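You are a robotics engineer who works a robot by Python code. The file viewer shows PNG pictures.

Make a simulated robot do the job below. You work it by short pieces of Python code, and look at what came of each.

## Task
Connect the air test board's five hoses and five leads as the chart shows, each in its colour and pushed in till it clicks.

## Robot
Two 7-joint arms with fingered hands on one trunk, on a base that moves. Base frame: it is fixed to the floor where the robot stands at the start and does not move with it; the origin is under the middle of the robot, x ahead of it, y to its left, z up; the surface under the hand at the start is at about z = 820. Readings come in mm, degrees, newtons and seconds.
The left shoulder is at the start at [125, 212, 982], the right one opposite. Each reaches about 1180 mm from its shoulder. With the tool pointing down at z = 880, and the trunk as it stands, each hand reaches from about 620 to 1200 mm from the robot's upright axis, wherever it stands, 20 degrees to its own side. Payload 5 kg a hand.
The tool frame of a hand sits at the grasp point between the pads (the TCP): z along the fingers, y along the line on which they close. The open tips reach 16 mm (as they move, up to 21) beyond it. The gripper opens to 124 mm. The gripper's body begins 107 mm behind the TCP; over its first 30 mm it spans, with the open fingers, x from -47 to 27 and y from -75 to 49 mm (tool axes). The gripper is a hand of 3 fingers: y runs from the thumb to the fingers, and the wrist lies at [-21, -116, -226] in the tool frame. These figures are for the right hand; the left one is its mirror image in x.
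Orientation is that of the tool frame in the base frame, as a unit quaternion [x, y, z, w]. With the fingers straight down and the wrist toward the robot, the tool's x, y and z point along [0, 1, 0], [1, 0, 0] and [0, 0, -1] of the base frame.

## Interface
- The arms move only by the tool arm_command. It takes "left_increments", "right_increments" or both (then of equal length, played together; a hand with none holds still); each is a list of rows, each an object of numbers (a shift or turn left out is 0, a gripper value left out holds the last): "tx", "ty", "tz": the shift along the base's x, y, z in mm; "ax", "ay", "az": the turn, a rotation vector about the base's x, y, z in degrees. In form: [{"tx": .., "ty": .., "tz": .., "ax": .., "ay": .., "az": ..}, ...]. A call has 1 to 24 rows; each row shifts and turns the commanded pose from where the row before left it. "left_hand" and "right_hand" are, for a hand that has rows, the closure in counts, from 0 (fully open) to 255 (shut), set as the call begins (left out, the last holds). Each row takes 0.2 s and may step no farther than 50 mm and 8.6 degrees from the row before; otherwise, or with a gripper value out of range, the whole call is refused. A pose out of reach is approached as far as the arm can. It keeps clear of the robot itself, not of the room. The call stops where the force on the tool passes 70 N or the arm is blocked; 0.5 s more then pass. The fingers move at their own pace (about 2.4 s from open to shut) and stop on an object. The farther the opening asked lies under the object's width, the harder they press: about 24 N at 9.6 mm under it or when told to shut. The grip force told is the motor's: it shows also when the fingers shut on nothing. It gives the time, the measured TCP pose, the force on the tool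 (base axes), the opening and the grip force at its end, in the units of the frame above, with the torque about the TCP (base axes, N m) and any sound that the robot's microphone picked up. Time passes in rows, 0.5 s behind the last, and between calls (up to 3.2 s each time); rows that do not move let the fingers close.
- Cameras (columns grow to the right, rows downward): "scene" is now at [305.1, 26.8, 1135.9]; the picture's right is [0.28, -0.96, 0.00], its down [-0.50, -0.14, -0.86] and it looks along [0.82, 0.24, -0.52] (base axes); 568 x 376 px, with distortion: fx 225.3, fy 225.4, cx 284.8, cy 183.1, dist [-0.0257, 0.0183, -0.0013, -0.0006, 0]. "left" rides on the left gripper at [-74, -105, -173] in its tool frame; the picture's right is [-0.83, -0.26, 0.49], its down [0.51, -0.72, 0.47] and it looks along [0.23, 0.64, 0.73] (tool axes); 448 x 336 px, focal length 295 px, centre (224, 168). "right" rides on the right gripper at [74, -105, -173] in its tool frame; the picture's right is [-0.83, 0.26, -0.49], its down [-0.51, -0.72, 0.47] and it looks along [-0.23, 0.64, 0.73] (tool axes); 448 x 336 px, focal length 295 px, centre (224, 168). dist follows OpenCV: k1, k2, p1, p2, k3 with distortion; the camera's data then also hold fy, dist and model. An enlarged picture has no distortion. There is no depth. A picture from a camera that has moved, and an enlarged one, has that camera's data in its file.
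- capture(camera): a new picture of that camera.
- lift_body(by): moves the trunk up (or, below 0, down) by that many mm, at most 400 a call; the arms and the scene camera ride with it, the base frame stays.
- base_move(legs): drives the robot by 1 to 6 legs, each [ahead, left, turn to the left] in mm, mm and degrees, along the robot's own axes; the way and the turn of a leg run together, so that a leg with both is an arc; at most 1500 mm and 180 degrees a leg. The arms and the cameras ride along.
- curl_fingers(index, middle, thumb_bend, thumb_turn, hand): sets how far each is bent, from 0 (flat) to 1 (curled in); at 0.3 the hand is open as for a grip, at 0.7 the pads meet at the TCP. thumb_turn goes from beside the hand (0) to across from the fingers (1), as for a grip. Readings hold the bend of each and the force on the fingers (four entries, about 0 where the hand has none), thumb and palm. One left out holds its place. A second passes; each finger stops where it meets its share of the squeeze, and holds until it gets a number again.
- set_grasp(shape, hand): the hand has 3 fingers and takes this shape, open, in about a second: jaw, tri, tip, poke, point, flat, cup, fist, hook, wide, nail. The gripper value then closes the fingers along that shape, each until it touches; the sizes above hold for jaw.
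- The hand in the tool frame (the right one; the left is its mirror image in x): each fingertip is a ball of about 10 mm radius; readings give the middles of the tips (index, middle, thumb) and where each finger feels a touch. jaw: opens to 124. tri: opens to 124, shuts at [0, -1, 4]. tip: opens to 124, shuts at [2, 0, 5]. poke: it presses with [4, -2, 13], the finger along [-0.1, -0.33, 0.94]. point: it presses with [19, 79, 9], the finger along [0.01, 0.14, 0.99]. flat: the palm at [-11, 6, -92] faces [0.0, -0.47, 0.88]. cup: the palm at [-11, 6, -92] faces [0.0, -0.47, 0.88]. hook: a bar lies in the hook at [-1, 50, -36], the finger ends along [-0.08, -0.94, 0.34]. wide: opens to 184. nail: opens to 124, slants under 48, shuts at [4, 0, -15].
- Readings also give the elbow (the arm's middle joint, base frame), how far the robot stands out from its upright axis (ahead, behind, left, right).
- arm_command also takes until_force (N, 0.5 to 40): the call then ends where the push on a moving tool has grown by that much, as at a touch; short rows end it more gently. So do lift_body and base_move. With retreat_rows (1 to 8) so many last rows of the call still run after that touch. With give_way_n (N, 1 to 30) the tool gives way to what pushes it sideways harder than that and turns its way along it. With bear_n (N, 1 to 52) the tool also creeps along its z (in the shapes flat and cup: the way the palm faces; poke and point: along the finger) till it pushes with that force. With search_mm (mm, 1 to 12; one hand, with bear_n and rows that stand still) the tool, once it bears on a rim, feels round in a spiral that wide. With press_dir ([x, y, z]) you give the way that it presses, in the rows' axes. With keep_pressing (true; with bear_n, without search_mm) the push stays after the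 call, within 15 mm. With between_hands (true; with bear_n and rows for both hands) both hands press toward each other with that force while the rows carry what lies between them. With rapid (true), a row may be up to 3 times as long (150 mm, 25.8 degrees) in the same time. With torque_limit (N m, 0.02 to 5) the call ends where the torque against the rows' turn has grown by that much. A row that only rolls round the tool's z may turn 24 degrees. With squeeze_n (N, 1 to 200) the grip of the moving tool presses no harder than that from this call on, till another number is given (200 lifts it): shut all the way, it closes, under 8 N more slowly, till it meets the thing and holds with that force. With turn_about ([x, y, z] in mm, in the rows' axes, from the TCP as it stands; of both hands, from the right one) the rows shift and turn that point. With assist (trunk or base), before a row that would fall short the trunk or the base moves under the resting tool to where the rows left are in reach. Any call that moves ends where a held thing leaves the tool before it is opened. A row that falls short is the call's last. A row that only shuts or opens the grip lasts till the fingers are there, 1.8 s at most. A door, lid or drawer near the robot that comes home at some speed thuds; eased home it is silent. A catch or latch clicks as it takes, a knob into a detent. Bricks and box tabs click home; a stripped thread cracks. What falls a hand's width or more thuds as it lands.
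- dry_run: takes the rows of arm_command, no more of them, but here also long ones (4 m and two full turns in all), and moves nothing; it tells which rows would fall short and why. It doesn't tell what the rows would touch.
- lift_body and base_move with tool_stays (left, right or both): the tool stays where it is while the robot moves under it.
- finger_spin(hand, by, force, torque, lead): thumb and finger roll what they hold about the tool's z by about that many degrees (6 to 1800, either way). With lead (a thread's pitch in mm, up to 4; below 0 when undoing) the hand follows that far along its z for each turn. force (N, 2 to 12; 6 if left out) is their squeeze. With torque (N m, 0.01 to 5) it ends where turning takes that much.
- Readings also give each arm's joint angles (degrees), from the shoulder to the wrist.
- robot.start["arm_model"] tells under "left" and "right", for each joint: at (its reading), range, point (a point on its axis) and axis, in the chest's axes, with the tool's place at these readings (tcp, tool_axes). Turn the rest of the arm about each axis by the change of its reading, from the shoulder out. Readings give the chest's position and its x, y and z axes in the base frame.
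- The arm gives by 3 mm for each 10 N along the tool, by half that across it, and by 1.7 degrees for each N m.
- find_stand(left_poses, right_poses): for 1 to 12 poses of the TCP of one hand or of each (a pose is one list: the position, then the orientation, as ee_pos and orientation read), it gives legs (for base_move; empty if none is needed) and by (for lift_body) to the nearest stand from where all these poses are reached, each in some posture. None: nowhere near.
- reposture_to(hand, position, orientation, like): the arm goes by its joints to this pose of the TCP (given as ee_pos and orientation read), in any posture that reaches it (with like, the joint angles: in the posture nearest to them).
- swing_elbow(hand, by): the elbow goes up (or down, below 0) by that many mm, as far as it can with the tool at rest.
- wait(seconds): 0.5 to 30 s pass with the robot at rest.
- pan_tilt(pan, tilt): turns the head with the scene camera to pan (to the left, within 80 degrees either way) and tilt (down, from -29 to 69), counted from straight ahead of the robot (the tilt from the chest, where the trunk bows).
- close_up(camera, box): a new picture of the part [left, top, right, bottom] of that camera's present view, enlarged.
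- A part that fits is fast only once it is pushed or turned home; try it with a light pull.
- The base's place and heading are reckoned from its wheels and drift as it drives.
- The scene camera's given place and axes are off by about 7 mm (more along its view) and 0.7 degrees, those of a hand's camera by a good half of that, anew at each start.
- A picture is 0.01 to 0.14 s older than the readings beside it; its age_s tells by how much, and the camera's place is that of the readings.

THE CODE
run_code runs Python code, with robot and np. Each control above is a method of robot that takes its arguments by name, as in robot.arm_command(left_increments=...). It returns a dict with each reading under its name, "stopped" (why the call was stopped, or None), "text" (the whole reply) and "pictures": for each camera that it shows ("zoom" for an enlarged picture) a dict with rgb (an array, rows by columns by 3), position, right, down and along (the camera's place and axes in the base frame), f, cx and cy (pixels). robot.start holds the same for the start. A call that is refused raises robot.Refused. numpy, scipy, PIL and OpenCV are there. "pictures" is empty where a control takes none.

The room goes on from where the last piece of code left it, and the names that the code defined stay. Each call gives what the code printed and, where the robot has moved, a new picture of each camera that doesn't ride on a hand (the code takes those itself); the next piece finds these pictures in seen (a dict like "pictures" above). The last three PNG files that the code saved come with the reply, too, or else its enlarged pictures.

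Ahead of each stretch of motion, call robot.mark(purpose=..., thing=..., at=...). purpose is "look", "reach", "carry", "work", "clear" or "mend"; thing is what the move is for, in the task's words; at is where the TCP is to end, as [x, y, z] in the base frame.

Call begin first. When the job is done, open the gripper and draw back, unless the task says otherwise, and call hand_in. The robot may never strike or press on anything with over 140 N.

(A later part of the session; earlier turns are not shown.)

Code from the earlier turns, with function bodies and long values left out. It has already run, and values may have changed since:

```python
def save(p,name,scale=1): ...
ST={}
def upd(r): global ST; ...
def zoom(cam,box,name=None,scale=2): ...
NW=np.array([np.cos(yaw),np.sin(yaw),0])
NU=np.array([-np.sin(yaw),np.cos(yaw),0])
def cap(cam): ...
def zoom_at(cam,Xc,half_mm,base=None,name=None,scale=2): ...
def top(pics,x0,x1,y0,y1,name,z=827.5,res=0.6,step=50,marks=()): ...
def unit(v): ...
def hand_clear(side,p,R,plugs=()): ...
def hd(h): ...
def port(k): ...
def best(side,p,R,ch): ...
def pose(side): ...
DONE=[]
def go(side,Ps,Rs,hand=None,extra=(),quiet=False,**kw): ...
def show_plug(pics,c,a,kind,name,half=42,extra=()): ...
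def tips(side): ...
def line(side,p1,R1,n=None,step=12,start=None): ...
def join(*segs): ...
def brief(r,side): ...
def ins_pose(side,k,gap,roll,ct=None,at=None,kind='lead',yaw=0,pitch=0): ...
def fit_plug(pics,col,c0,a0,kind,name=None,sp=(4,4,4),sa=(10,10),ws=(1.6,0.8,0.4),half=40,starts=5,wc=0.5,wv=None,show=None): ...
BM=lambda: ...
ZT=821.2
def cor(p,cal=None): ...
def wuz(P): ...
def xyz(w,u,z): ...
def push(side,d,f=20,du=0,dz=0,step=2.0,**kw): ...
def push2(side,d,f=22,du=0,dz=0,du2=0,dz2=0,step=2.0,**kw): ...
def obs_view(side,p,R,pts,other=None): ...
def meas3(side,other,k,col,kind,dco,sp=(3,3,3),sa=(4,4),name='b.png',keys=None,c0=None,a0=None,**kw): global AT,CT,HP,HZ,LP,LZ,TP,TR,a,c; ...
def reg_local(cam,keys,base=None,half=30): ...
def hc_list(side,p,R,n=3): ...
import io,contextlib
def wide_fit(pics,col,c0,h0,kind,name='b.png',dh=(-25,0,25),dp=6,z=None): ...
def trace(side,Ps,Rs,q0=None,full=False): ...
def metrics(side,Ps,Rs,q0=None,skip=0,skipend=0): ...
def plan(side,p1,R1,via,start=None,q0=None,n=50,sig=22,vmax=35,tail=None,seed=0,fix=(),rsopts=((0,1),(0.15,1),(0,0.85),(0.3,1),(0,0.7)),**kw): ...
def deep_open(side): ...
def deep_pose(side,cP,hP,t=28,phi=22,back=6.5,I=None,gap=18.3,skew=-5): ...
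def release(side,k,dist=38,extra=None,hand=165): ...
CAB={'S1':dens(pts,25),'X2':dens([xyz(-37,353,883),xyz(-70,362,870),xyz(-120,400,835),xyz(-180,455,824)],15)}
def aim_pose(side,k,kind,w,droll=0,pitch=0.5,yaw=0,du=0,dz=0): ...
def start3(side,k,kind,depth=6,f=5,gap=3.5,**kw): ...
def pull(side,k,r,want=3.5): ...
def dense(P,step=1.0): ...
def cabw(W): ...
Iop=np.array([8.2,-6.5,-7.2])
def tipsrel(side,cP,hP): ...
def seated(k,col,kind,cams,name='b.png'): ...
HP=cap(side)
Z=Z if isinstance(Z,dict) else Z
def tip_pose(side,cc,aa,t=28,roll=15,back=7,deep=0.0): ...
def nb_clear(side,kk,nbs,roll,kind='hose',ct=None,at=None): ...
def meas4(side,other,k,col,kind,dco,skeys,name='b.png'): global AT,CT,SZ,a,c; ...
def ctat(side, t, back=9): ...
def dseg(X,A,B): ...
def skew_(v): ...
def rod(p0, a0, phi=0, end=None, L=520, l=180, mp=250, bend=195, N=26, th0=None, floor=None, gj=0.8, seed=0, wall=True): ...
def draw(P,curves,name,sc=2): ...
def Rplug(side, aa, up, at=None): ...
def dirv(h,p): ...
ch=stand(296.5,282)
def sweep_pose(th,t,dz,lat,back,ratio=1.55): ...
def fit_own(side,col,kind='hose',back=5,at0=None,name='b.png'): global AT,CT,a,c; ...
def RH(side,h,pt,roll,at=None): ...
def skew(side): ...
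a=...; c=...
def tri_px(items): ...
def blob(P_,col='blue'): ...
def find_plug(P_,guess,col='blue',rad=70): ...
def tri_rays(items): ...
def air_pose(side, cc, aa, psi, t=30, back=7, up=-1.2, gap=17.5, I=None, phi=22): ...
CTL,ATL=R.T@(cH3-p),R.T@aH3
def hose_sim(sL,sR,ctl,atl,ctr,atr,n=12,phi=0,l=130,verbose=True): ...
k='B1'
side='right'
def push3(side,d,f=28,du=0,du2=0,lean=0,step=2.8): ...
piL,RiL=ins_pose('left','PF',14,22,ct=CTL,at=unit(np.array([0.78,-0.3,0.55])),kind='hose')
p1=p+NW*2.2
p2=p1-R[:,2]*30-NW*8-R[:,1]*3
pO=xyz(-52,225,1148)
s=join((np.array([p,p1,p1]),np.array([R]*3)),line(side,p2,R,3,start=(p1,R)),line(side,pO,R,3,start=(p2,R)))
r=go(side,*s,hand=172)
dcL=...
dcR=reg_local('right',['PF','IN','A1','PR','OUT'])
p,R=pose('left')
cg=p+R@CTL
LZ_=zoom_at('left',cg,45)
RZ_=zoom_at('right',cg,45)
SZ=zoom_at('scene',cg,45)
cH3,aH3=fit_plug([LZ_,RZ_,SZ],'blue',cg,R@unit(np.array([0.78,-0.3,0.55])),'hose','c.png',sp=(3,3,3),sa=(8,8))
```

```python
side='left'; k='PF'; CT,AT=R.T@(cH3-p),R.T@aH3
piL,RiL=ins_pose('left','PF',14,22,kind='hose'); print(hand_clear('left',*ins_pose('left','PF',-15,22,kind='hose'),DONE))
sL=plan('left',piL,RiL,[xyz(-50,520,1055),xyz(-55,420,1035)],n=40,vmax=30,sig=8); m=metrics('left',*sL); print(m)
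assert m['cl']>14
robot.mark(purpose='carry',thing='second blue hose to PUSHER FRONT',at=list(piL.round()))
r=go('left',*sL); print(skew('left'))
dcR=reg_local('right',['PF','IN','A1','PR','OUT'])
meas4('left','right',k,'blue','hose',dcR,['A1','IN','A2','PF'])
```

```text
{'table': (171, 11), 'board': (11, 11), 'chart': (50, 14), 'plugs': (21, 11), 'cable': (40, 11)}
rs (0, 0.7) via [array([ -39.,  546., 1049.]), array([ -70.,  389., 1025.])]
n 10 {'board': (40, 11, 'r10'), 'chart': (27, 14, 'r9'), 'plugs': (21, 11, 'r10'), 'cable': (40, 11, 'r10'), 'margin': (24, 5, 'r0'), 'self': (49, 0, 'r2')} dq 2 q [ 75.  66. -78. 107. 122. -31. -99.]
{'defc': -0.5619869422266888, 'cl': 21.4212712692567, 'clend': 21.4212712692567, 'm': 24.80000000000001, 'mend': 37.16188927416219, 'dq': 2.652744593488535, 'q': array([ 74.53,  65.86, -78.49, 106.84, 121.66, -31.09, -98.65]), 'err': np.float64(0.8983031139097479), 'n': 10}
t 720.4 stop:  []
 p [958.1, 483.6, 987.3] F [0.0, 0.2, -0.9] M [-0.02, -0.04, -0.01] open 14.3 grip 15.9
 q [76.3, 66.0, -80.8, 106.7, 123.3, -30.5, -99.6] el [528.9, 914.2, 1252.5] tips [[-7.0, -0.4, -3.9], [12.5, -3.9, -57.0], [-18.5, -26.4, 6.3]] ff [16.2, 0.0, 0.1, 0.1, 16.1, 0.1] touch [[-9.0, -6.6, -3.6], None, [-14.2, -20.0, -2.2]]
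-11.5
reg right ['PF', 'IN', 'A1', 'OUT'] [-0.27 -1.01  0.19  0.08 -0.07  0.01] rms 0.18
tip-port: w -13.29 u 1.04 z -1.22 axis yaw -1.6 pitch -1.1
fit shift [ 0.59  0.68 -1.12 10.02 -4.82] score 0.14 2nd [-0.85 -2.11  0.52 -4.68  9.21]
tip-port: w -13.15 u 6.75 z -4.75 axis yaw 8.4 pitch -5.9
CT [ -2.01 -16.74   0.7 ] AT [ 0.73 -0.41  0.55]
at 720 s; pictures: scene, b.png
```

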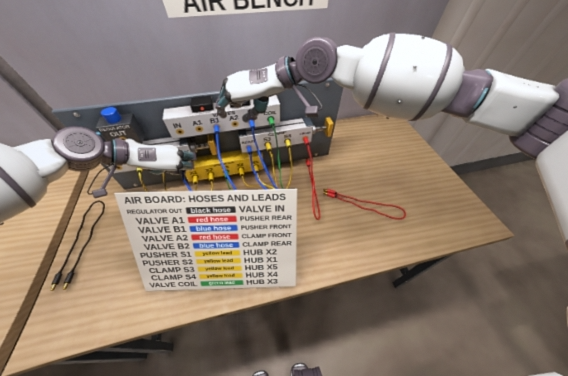

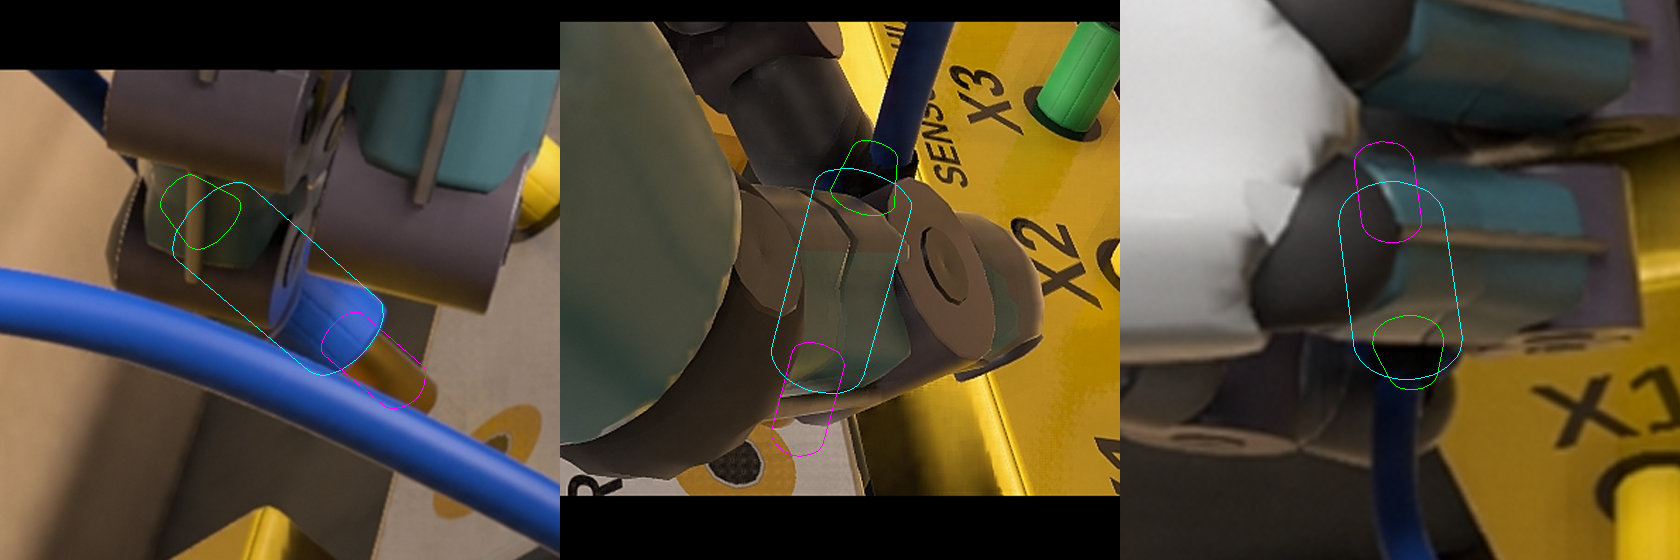

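```python
CT=np.array([-3.4,-15.6,-0.45]); AT=unit(np.array([0.81,-0.27,0.52]))
meas3('left','right',k,'blue','hose',dcR,sp=(1.5,1.5,1.5),sa=(3,3))
RZ2=zoom_at('right',c+a*22,18); RZ2['dc']=dcR; HZ2=zoom_at('left',c-a*16,18,HP); HZ2['dc']=HP['dc']
show_plug([RZ2,HZ2,SZ],c,a,'hose','a.png'); print([((t-c)@a).round(1) for t in tips('left')[::2]])
```

```text
reg left ['PF', 'PF'] [ 1.05  0.9  -0.28 -0.05  0.05 -0.02] rms 0.93
true-read [ 0.26  1.04 -1.31]
fit shift [ 1.47 -0.09  0.77 -2.08 -0.93] score 0.17 2nd [ 0.06  0.03 -0.27  1.62 -0.33]
tip-port: w -13.23 u 1.16 z -1.33 axis yaw -1.5 pitch -1.2
CT [ -1.76 -15.75  -0.27] AT [ 0.8  -0.24  0.54]
[np.float64(-10.2), np.float64(-7.7)]
at 720 s; pictures: b.png, a.png
```

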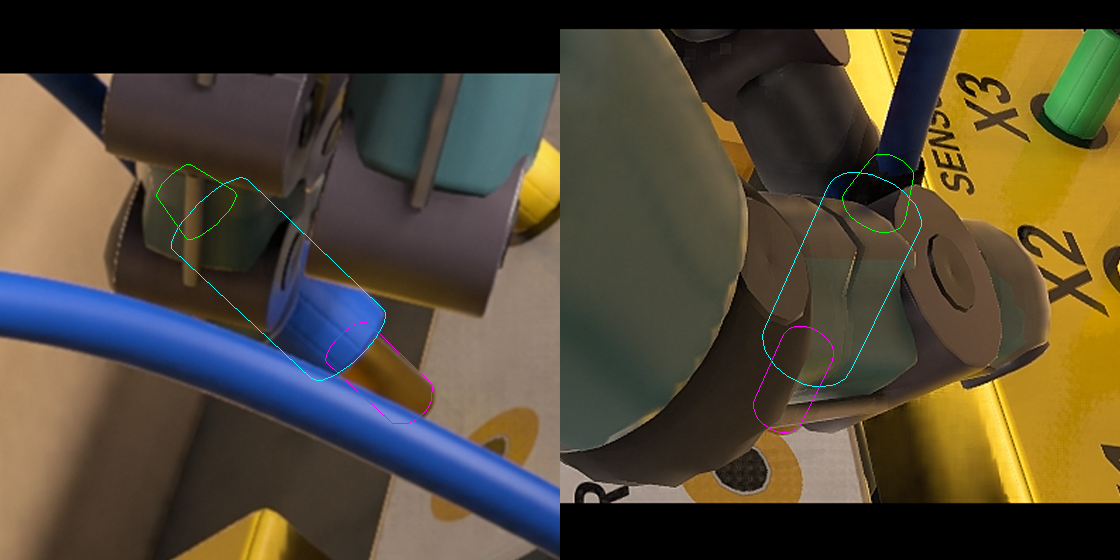

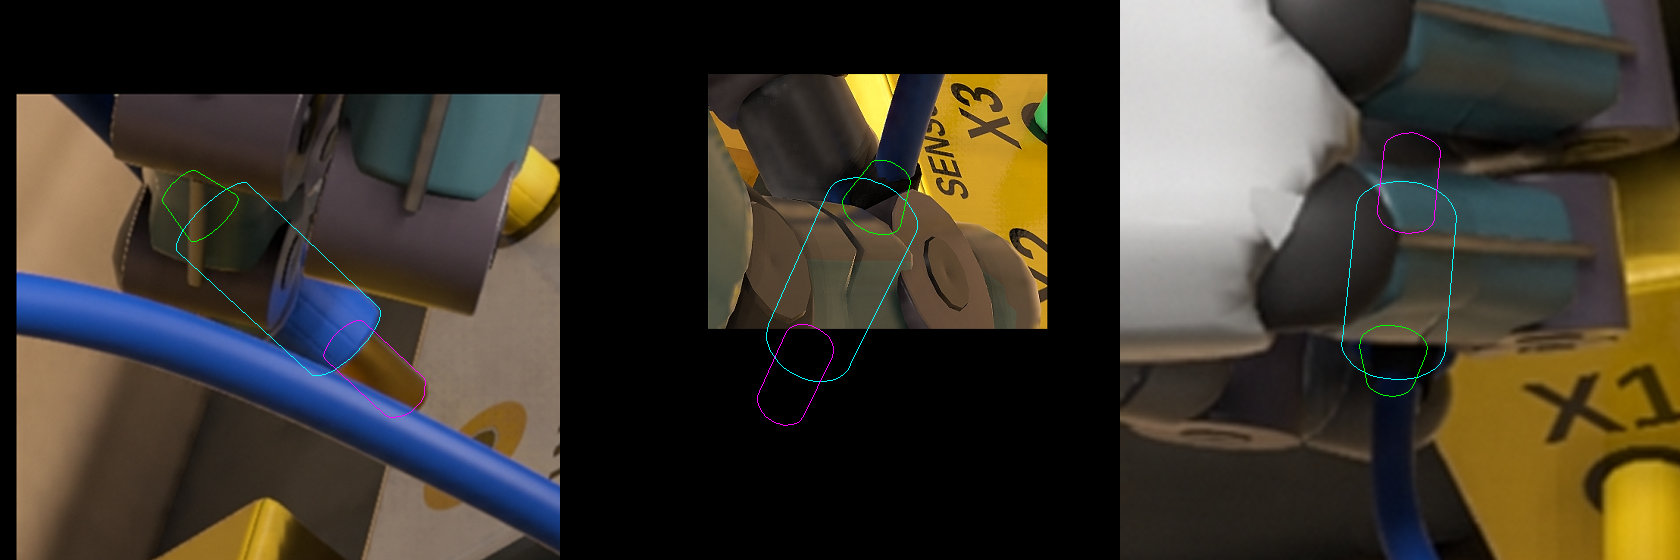

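```python
print(hc_list(side,*aim_pose(side,k,'hose',15,yaw=0,pitch=0.5)))
r=start3(side,k,'hose',depth=8.5,f=4,gap=3.5,yaw=0,pitch=0.5)
dcR=reg_local('right',['IN','A1','PR','OUT','PF'])
meas3('left','right',k,'blue','hose',dcR,sp=(1.5,1.5,1.5),sa=(3,3))
save(zoom_at('right',port(k)-NW*6,18),'a.png',2)
```

```text
[(11, 14.0), (17, 17.3), (13, 25.5)]
t 722.8 stop: stopped in row 9 (left hand): the force on the tool changed by as much as was asked; the commanded pose now lies on the row's line, as far along as the tool got []
 p [976.8, 483.6, 988.1] F [0.3, -1.3, -0.8] M [0.05, 0.01, 0.04] open 14.3 grip 15.9
 q [76.2, 64.9, -80.4, 105.5, 121.3, -28.7, -98.9] el [535.0, 909.8, 1249.8] tips [[-7.0, -0.4, -3.9], [12.5, -3.9, -57.0], [-17.9, -24.6, 6.0]] ff [16.2, 0.0, 0.0, 0.0, 15.9, 0.0] touch [[-9.1, -5.7, -4.4], None, [-14.6, -20.8, -2.3]]
 F [ 0.18 -1.32 -0.8 ]
reg right ['IN', 'A1', 'OUT'] [-0.4  -0.98  0.2   0.08 -0.06 -0.01] rms 0.19
reg left [] [0. 0. 0. 0. 0. 0.] 
true-read [0. 0. 0.]
fit shift [-0.46 -3.03 -2.67  6.64  0.26] score 0.15 2nd [-0.06 -0.19  0.06  0.56  0.05]
tip-port: w 4.20 u -0.46 z -0.68 axis yaw 6.5 pitch 1.0
CT [ -3.47 -13.31   2.49] AT [ 0.79 -0.35  0.5 ]
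at 723 s; pictures: scene, b.png, a.png
```

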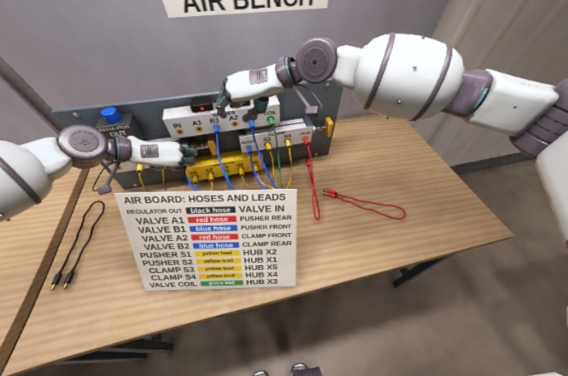

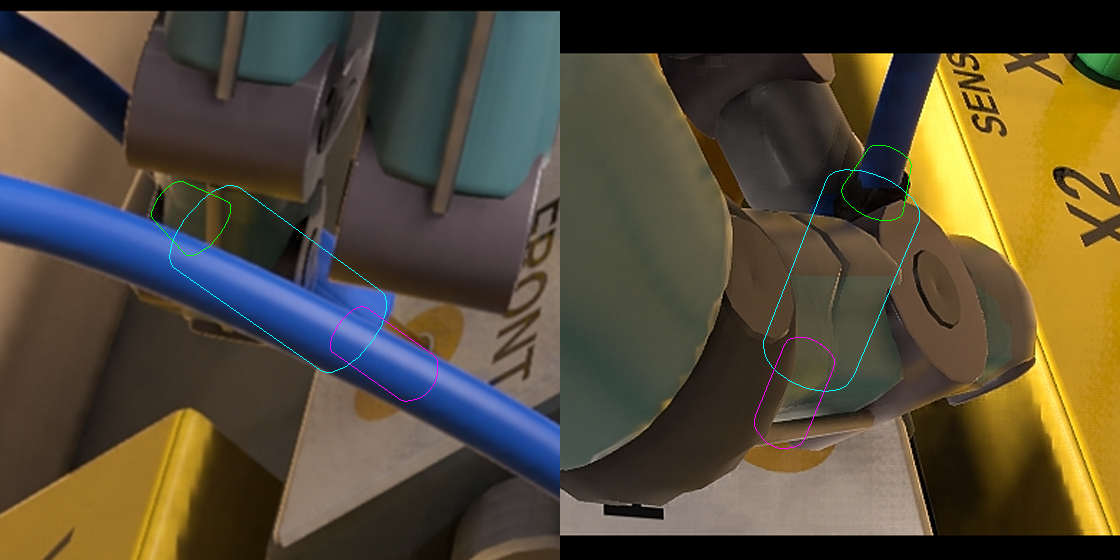

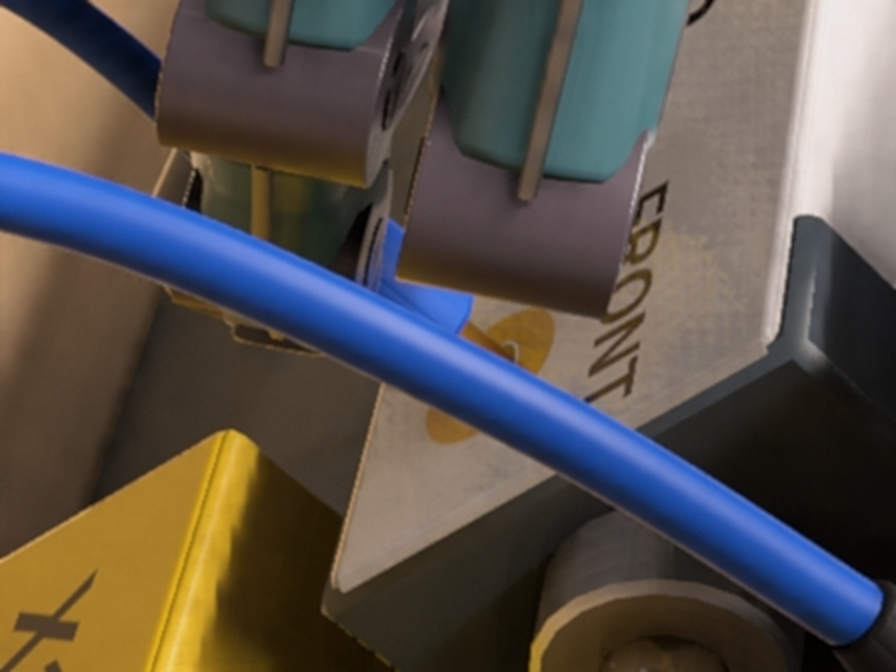

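```python
p0=pose(side)[0]
r=push2(side,22,f=27,du=0.3,du2=0.8,step=2.8); print((pose(side)[0]-p0)@BM())
snap='snap' in r['text']
save(zoom_at('right',port(k)-NW*6,18),'a.png',2); save(zoom_at('left',port(k)-NW*16,30),'b.png',2)
```

```text
stop None ['heard: snap'] F(wuz) [-15.75   1.24   1.3 ] M [0.02, 0.09, 0.16] open 14.4 grip 17.8 p [993.0, 485.5, 989.4] tips [-7.0, -0.4, -3.9] [-23.5, -23.3, 5.5] ff [17.1, 0.0, 0.0, 0.0, 17.5, 0.1]
[16.31  0.42  1.3 ]
at 725 s; pictures: scene, a.png, b.png
```

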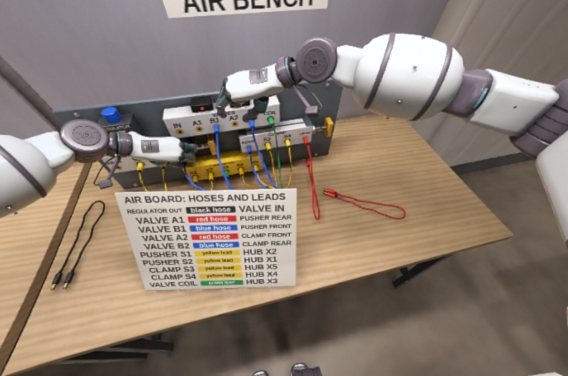

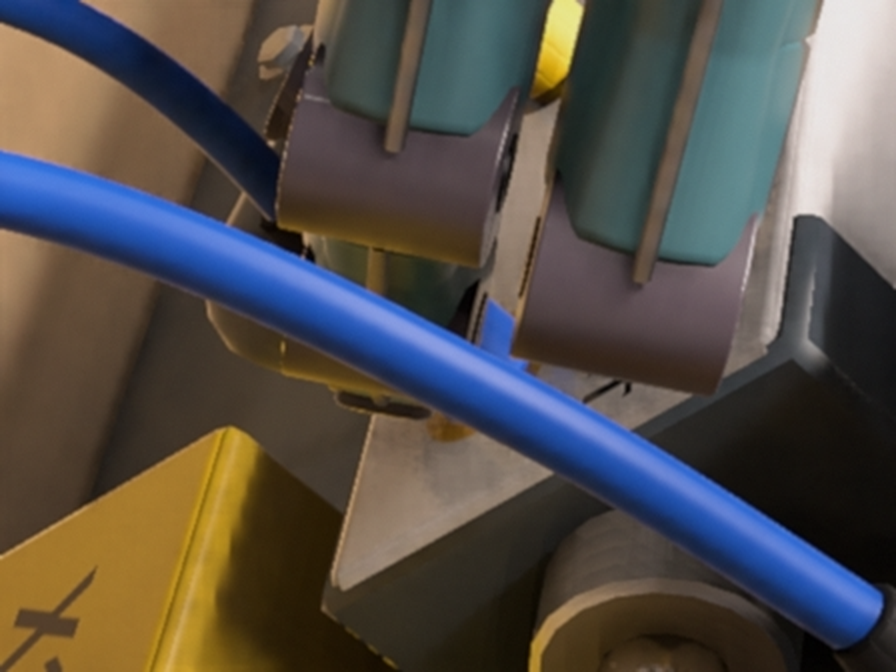

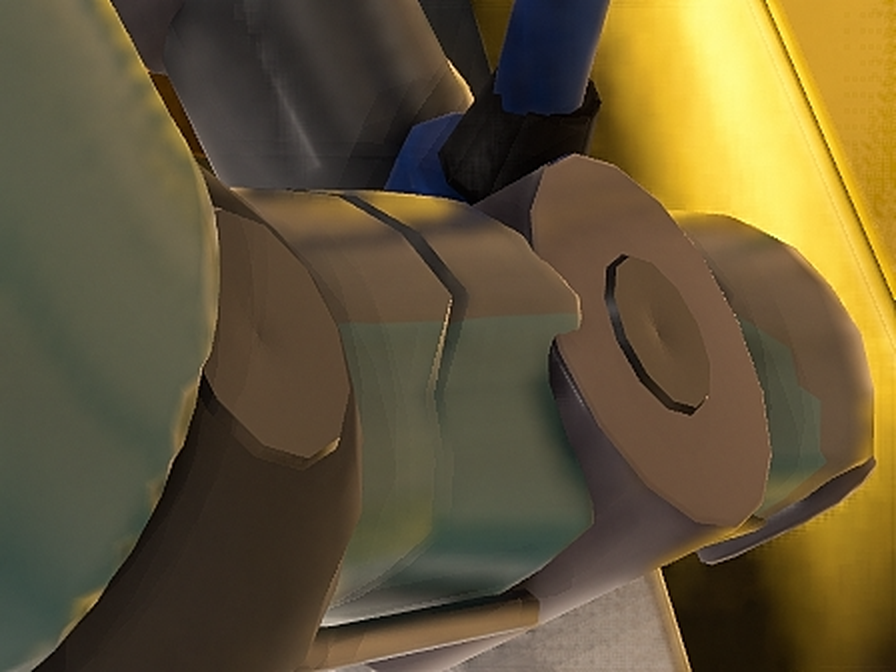

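```python
r=pull(side,k,r,want=3.0)
DONE.append('PF')
r=release(side,k,dist=34,hand=176)
with contextlib.redirect_stdout(io.StringIO()):
    dcR=reg_local('right',['IN','A1','PR','OUT']); dS=reg_local('scene',['A1','IN','A2','PR']); dcL=reg_local('left',['A1','IN','A2'])
seated(k,'blue','hose',[('right',dcR),('scene',dS),('left',dcL)])
```

```text
stop None [] F(wuz) [2.39 0.89 1.5 ] M [0.02, -0.02, -0.05] open 14.2 grip 18.0 p [990.9, 485.5, 989.3] tips [-7.0, -0.4, -3.9] [-20.5, -24.2, 5.0] ff [17.7, 0.0, 0.0, 0.0, 17.8, 0.0]
t 727.7 stop:  []
 p [964.0, 498.1, 1013.4] F [-0.5, 0.0, -0.1] M [-0.01, -0.05, -0.01] open 40.2 grip 0.1
 q [76.9, 67.9, -79.5, 108.2, 121.8, -30.0, -97.8] el [514.8, 919.0, 1266.2] tips [[-1.8, 28.4, 4.1], [12.5, -3.9, -57.0], [-2.6, -31.3, 4.0]] ff [0.1, 0.0, 0.0, 0.0, 0.0, 0.1] touch None
fit shift [-0.53 -0.31  0.58  0.46  0.12] score 0.24 2nd [ 0.04 -0.01 -0.01  0.15  0.07]
PF tip-port: w 13.97 u -0.07 z 0.64 axis yaw 0.5 pitch 0.1
at 728 s; pictures: scene, b.png
```

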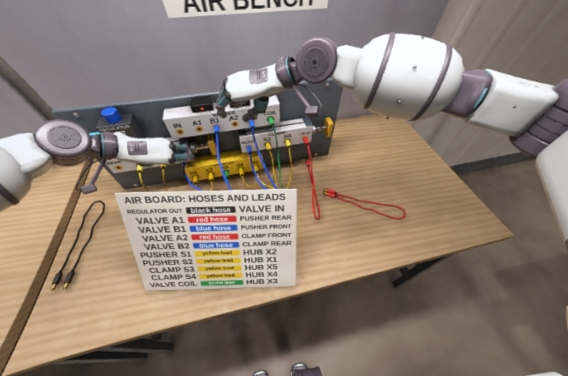

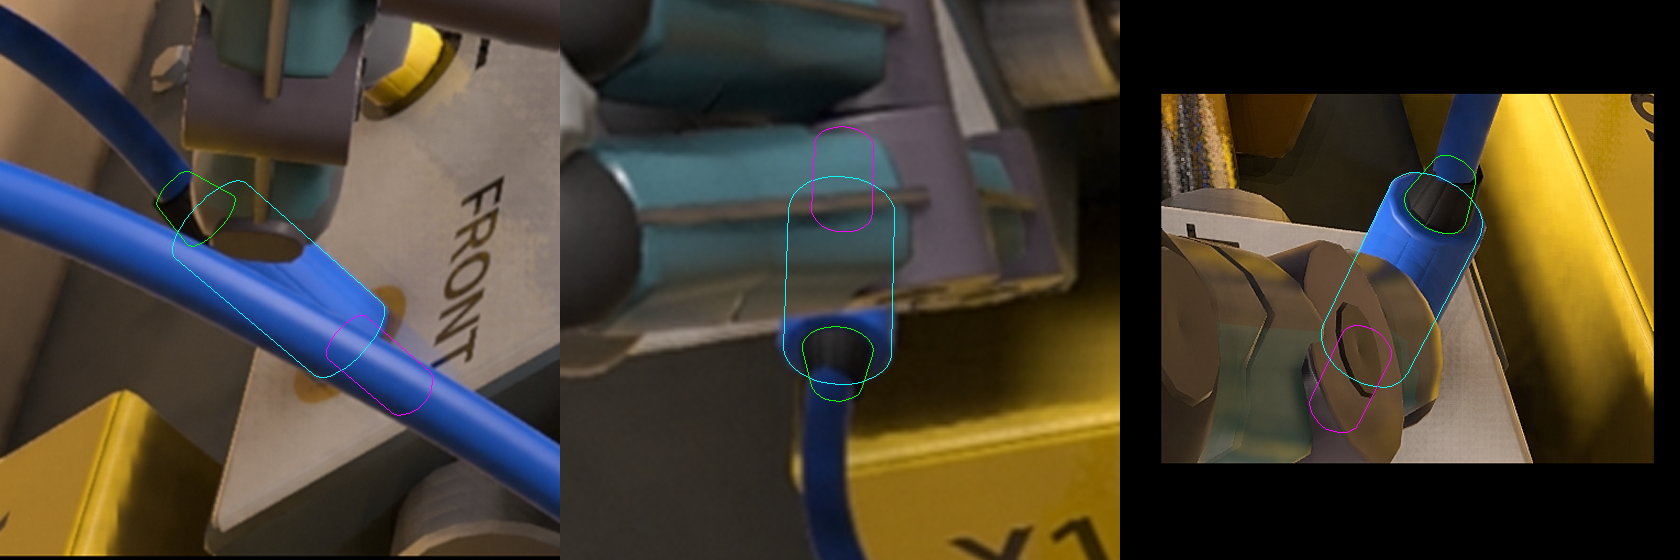

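```python
zz=zoom_at('right',port(k)-NW*1,12); zz['dc']=dcR
th_=np.linspace(0,2*np.pi,48)
def ring(k,w,r_): return [port(k)+NW*w+(NU*np.cos(t)+np.array([0,0,np.sin(t)]))*r_ for t in th_]
draw(cor(zz),[ring(k,0,7),ring(k,-1.5,7),ring(k,0,11)],'a.png'); save(zz,'b.png',2)
```

```text
at 728 s; pictures: a.png, b.png
```

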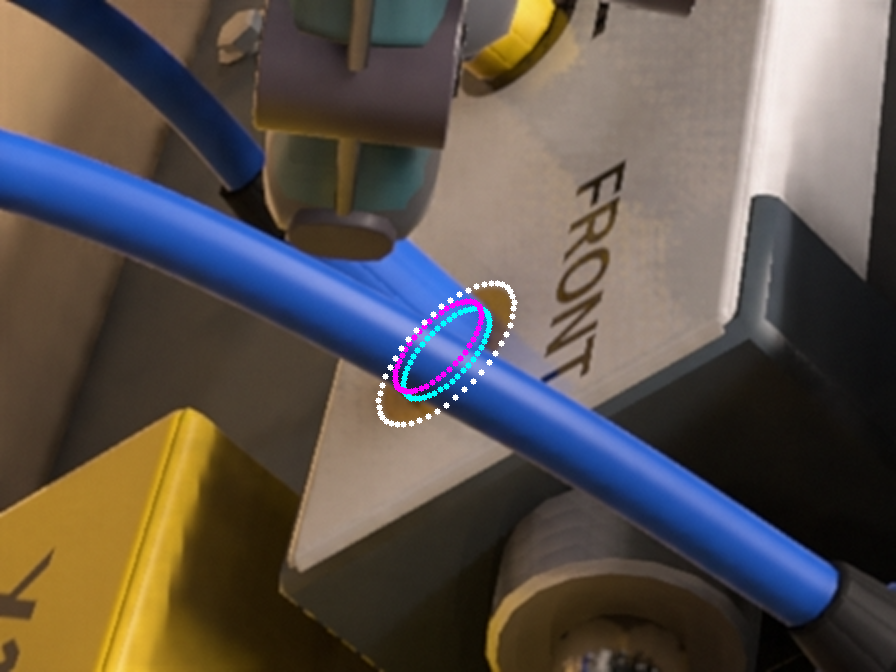

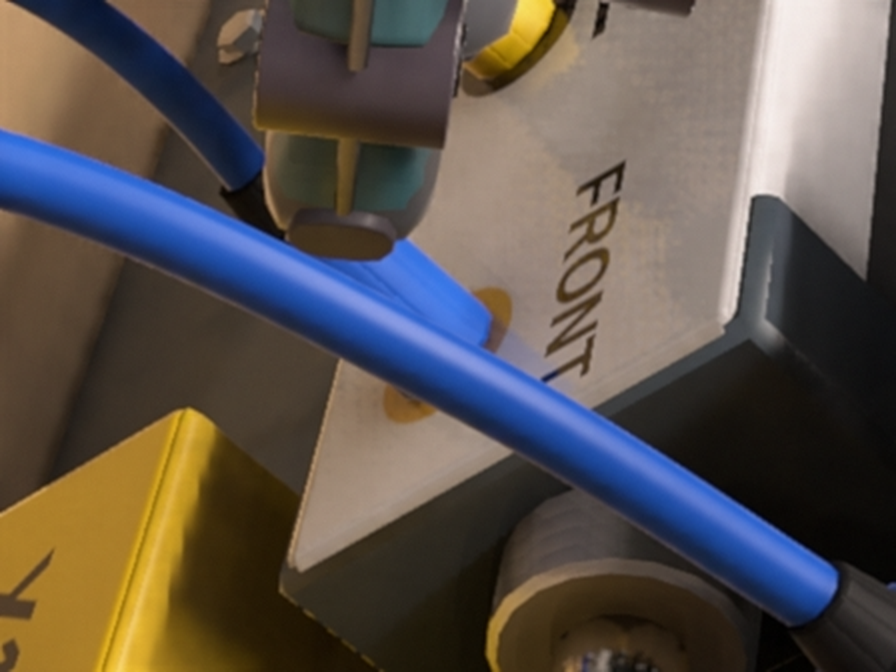

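```python
Xb=rod(port('B1')-NW*14,NW,0,end=(port('PF')-NW*14,NW),l=130,L=550)[0]; CAB['B1']=dense(list(Xb[:-1]),8)
CAB['CF']=cabw([(-40,3,980),(-80,-3,970),(-120,-8,940),(-170,-12,895),(-220,-10,865),(-245,-10,840),(-225,-15,825),(-100,-15,824),(0,-27,828)])
z2=zoom_at('scene',np.array([860,-80,825.]),170)
top([z2],740,1000,-250,100,'a.png',res=0.33,step=20)
zf=zoom('scene',[150,110,340,230],'b.png',scale=2)
```

```text
at 728 s; pictures: a.png, b.png
```

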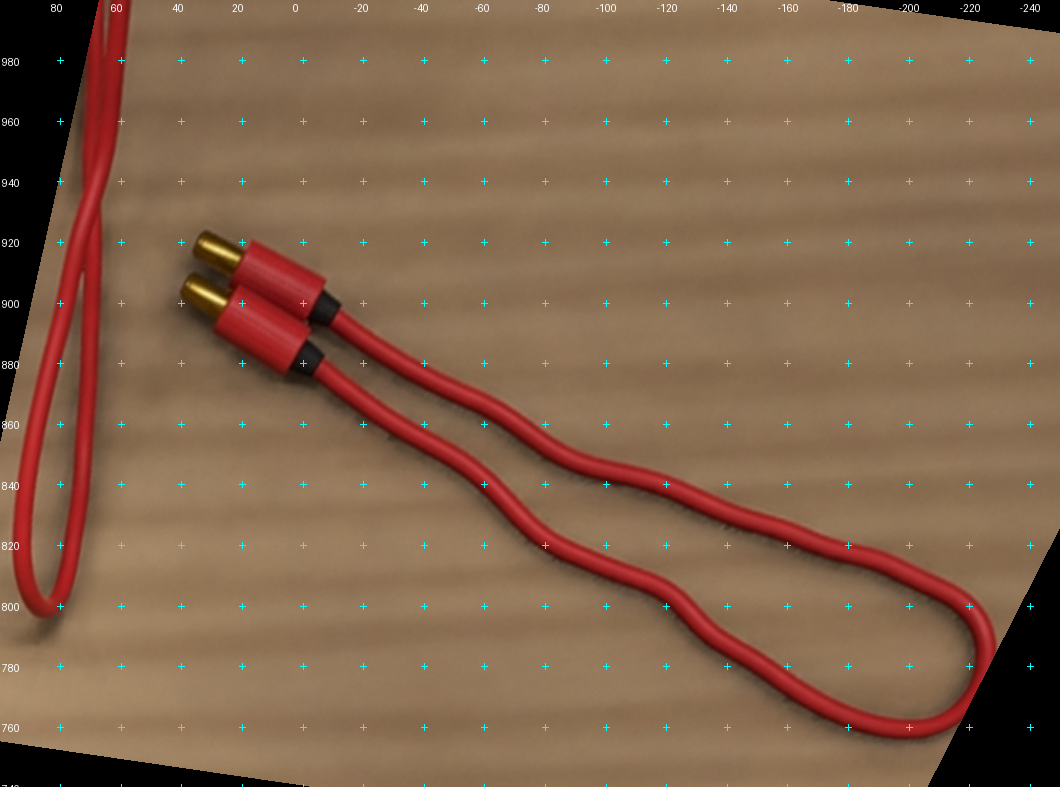

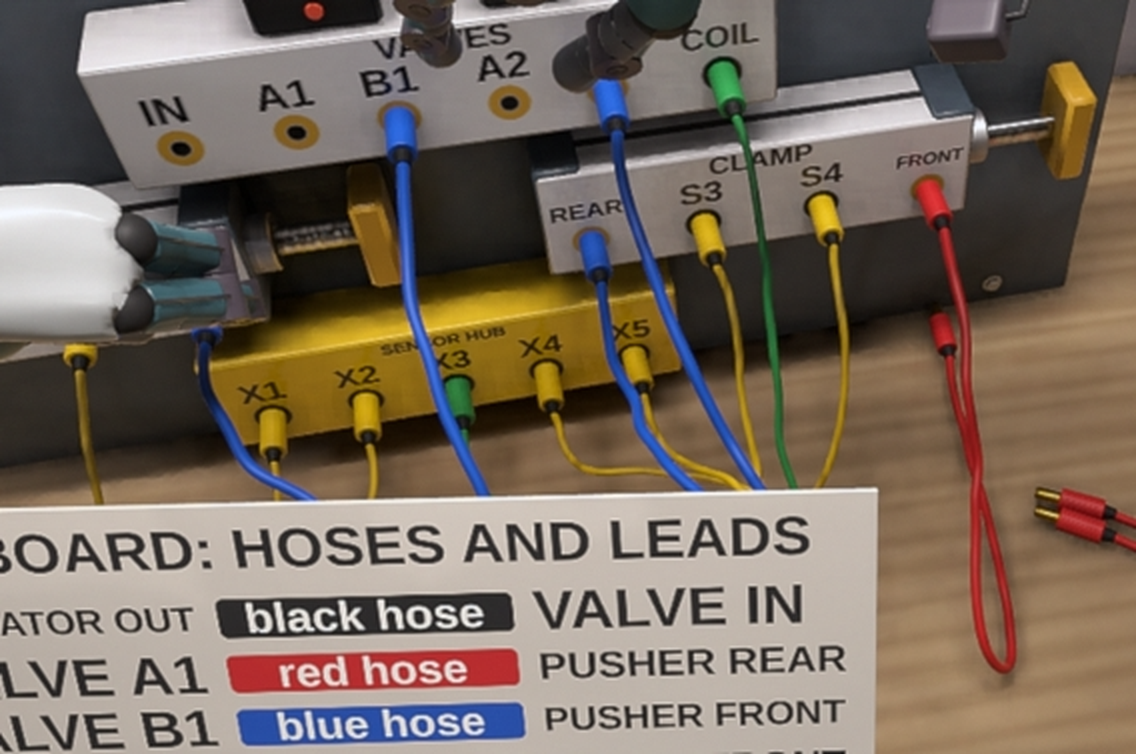

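```python
side='right'; THING='far red hose'
It=np.array(ST['right_fingertips'][0]); Tt=np.array(ST['right_fingertips'][2])
F0=np.array([833,-88,ZT+10.8])
_,Rs_,_,_=tip_pose(side,F0,hd(48),t=26,roll=-14); ps_=F0-Rs_@It
print(hand_clear(side,ps_,Rs_,DONE),(ps_+Rs_@Tt-[0,0,ZT]).round())
s=plan(side,ps_+[0,0,20],Rs_,[xyz(-80,60,1150),xyz(-150,-110,1030)],n=80,vmax=45)
print(metrics(side,*s))
```

```text
{'table': (27, 12), 'board': (237, 11), 'chart': (279, 7), 'plugs': (249, 17), 'cable': (133, 13)} [ 876. -128.   28.]
rs (0, 1) via [array([ -80.,   60., 1150.]), array([-150., -110., 1030.])]
n 14 {'table': (47, 12, 'r14'), 'board': (58, 17, 'r0'), 'margin': (34, 4, 'r0'), 'self': (28, 0, 'r6')} dq 9 q [  69.   73.  -80.  101.  111.  -61. -135.]
{'defc': 3.60110820360552, 'cl': 38.60110820360552, 'clend': 58.63669713772413, 'm': 34.099999999999994, 'mend': 36.615849663155956, 'dq': 9.168708558453595, 'q': array([  69.12,   73.09,  -80.14,  100.52,  110.6 ,  -61.19, -135.38]), 'err': np.float64(0.6111600111938265), 'n': 14}
at 728 s; pictures: none, as the robot has not moved
```

```python
robot.mark(purpose='reach',thing='far red hose: part its plugs',at=list(ps_.round()))
r=go(side,*s)
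P=cap(side); T=tips(side); print([(t-[0,0,ZT]).round(1) for t in T])
top([P],780,930,-160,30,'a.png',z=824.2,res=0.25,step=20,marks=[F0])
```

```text
t 731.0 stop:  []
 p [851.3, -109.3, 863.3] F [0.9, -0.3, 0.6] M [0.02, -0.01, -0.02] open 39.6 grip 0.0
 q [69.3, 73.4, -80.1, 100.8, 110.8, -61.0, -135.4] el [466.6, -378.3, 1257.9] tips [[0.1, 30.3, 5.0], [-12.9, -3.4, -57.2], [0.2, -30.8, 1.9]] ff [0.1, 0.1, 0.0, 0.1, 0.0, 0.1] touch None
[array([831.8, -88.7,  30.4]), array([ 834.4, -112.4,   98.3]), array([ 874.2, -129.2,   47.8])]
at 731 s; pictures: scene, a.png
```

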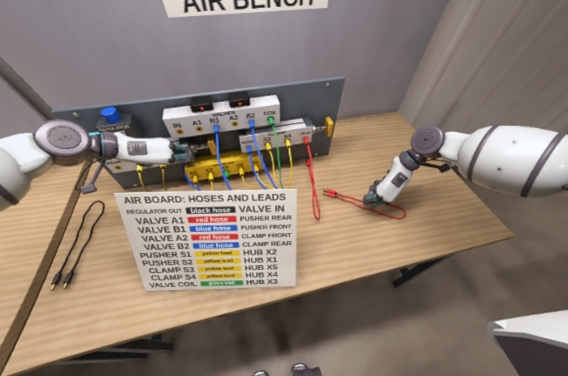

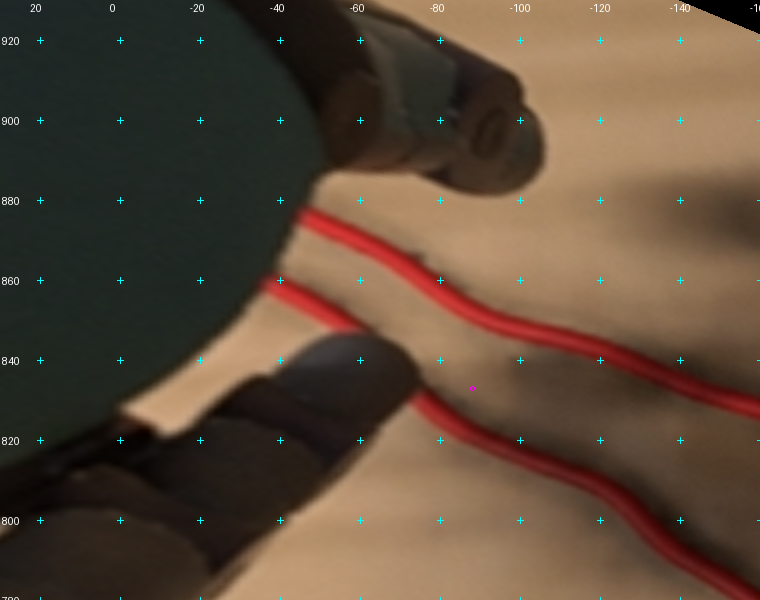

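```python
p,R=pose(side); T0=np.array(tips(side)[0])
W=[[835,-88,19],[835,-88,13],[835,-88,11],[841,-90,11],[850,-92,11],[862,-93,11],[875,-93,11],[888,-92,11],[901,-90,11],[913,-88,11],[921,-87,11],[925,-86,11]]
s=(np.array([p]+[p+np.array(w)+[0,0,ZT]-T0 for w in W]),np.array([R]*(len(W)+1)))
robot.mark(purpose='work',thing='far red hose: part its plugs',at=list(s[0][-1].round()))
r=go(side,*s)
z2=zoom_at('scene',np.array([880,-80,825.]),190)
top([z2,cap(side)],740,1040,-270,100,'a.png',res=0.4,step=20); save(cap(side),'b.png',2)
```

```text
t 733.7 stop:  []
 p [944.5, -105.7, 843.7] F [-1.2, 0.4, 3.1] M [0.07, 0.07, 0.05] open 41.0 grip 0.0
 q [71.7, 62.5, -79.0, 85.1, 111.7, -66.2, -138.9] el [540.3, -338.8, 1225.1] tips [[0.1, 30.3, 5.0], [-12.9, -3.4, -57.2], [0.2, -30.8, 1.9]] ff [2.4, 0.0, 0.0, 0.1, 0.1, 0.1] touch [[5.4, 32.8, 16.6], None, None]
at 734 s; pictures: scene, a.png, b.png
```

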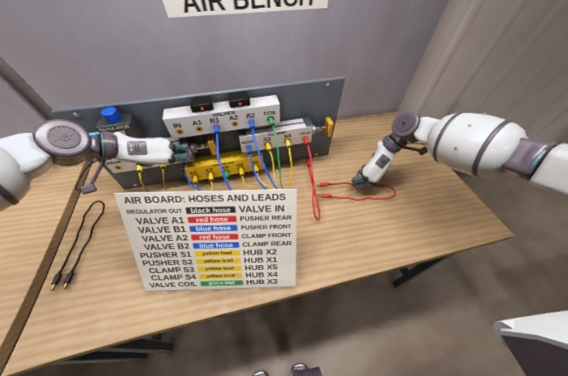

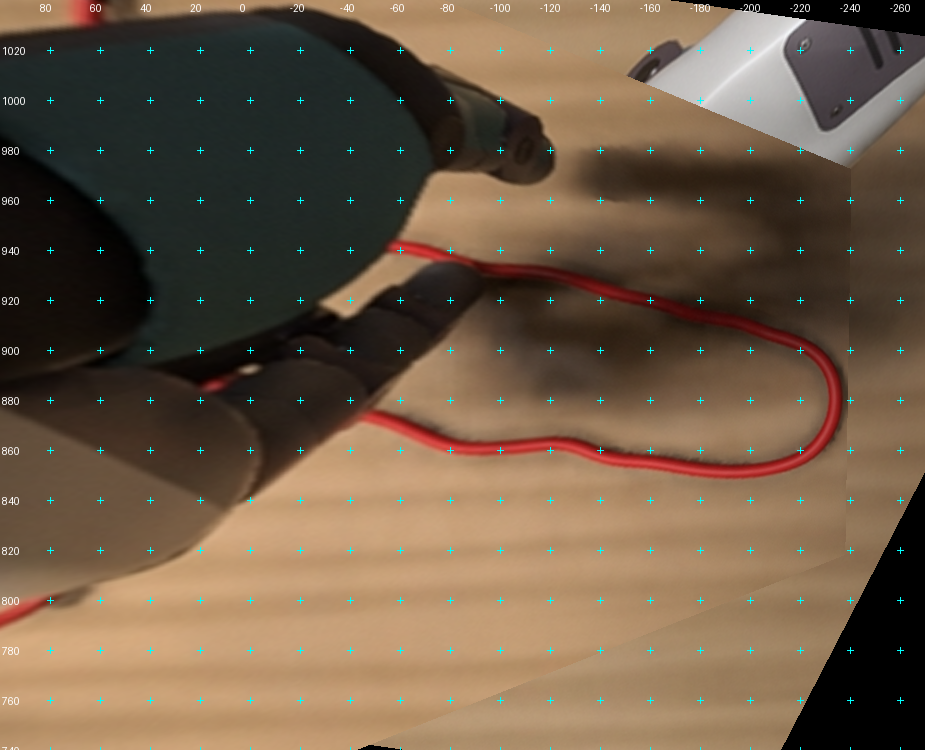

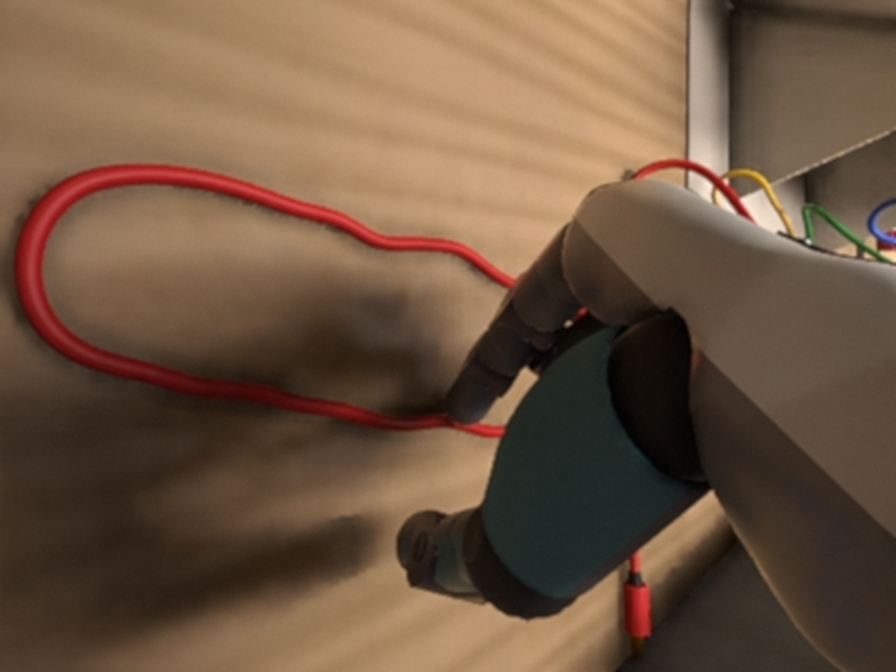

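```python
top([z2],780,1040,-270,100,'a.png',res=0.35,step=20)
for g in ([958,25],[893,22]):
    cc_,hh_=wide_fit([zoom_at('scene',np.array(g+[828.]),45)],'red',np.array(g+[828.]),80,'hose',dh=(-8,0,8),dp=6)
```

```text
plug [942.79  25.38 828.2 ] heading 89.9 score 0.53
plug [890.01  33.68 828.18] heading 74.5 score 0.60
at 734 s; pictures: a.png, b.png
```

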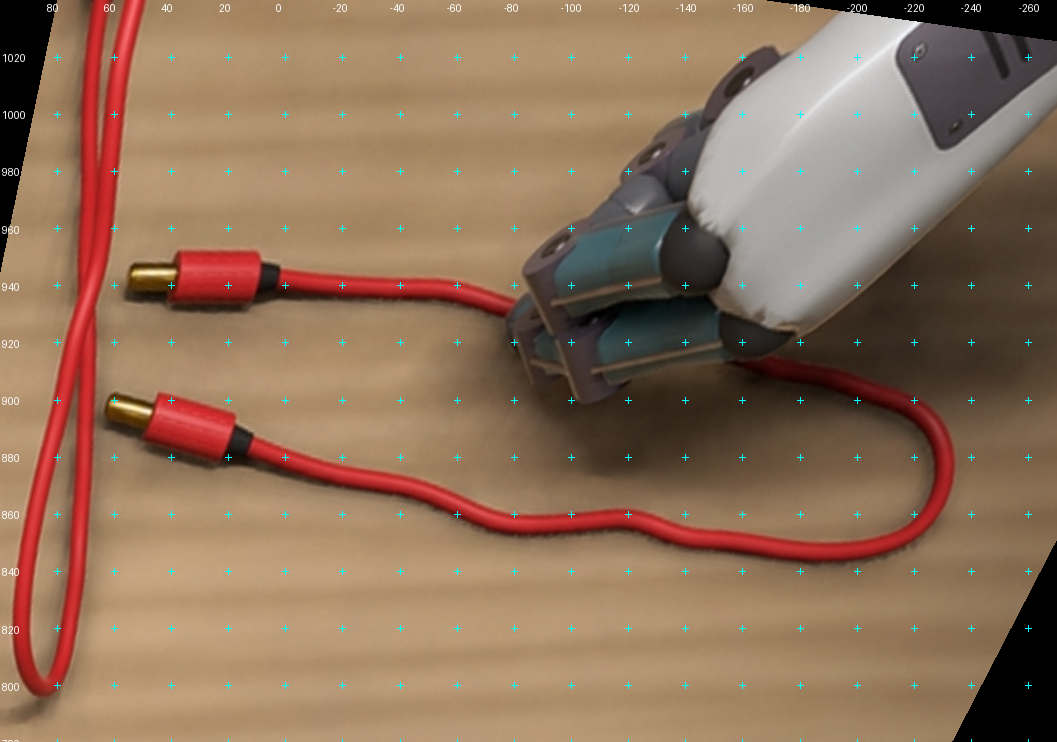

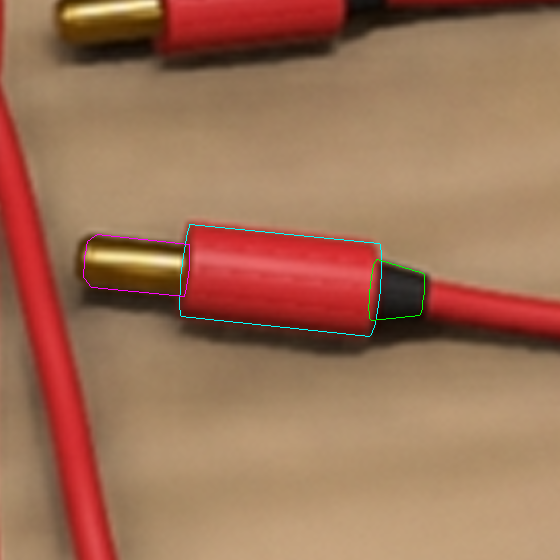

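```python
CAB['CF']=dense([np.array(x,float) for x in [xyz(-40,3,980),xyz(-80,3,968),xyz(-120,8,935),[880,90,896],[823,100,866],[798,90,840],[805,76,825],[900,68,824],[1045,65,828]]],8)
cP,hP=cc_.copy(),hh_
pg,Rg,ct,at=deep_pose(side,cP,hP+1,I=Iop,back=7); print(hand_clear(side,pg,Rg,DONE),best(side,pg,Rg,ch))
p,R=pose(side)
s=join(line(side,p+[0,0,22],R,2),line(side,pg+[0,0,30],Rg,5,start=(p+[0,0,22],R))); trace(side,*s)
print([(pg+[0,0,30]+Rg@np.array(t_)-[0,0,ZT]).round() for t_ in ST['right_fingertips']])
```

```text
{'table': (4, 12), 'board': (134, 16), 'chart': (184, 7), 'plugs': (137, 0), 'cable': (26, 13)} (189, 42, array([  86.,   59., -104.,  102.,  -71.,   54.,   35.]), array([ 584., -325., 1261.]))
n 7 {'table': (27, 12, 'r0'), 'cable': (40, 13, 'r7'), 'margin': (30, 7, 'r7'), 'self': (47, 0, 'r2')} dq 4 q [  72.   61.  -82.  104.  102.  -65. -141.]
[array([845.,  55.,  22.]), array([849.,  32.,  90.]), array([897.,  34.,  44.])]
at 734 s; pictures: none, as the robot has not moved
```

```python
robot.mark(purpose='reach',thing='far red hose: near plug',at=list(pg.round()))
r=go(side,*s)
deep_open(side)
z2=zoom_at('scene',np.array([880,-40,825.]),160); P=cap(side)
top([z2],780,1040,-200,100,'a.png',res=0.35,step=20); save(P,'c.png',2)
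cP,hP=wide_fit([zoom_at(side,cP,45,P)],'red',cP,hP,'hose',dh=(0,),dp=3); print(tipsrel(side,cP,hP))
```

```text
t 735.6 stop:  []
 p [869.1, 42.8, 857.1] F [0.4, 0.1, 0.1] M [0.0, -0.01, -0.01] open 41.0 grip 0.0
 q [71.8, 60.9, -81.9, 104.2, 101.5, -64.2, -140.7] el [550.3, -332.5, 1217.9] tips [[0.1, 30.3, 5.0], [-12.9, -3.4, -57.2], [0.2, -30.8, 1.9]] ff [0.1, 0.0, 0.0, 0.1, 0.1, 0.0] touch None
736.8 [0.76, 0.93, 0.57, 0.94] [[8.2, -6.3, -6.5], [-12.9, -3.4, -57.2], [13.8, -44.7, 3.5]]
plug [890.94  35.03 828.26] heading 74.3 score 0.58
[array([-9.6, 18.1, 39.2]), array([-12.6, -21.8,  41.3])]
at 737 s; pictures: scene, a.png, c.png, b.png
```

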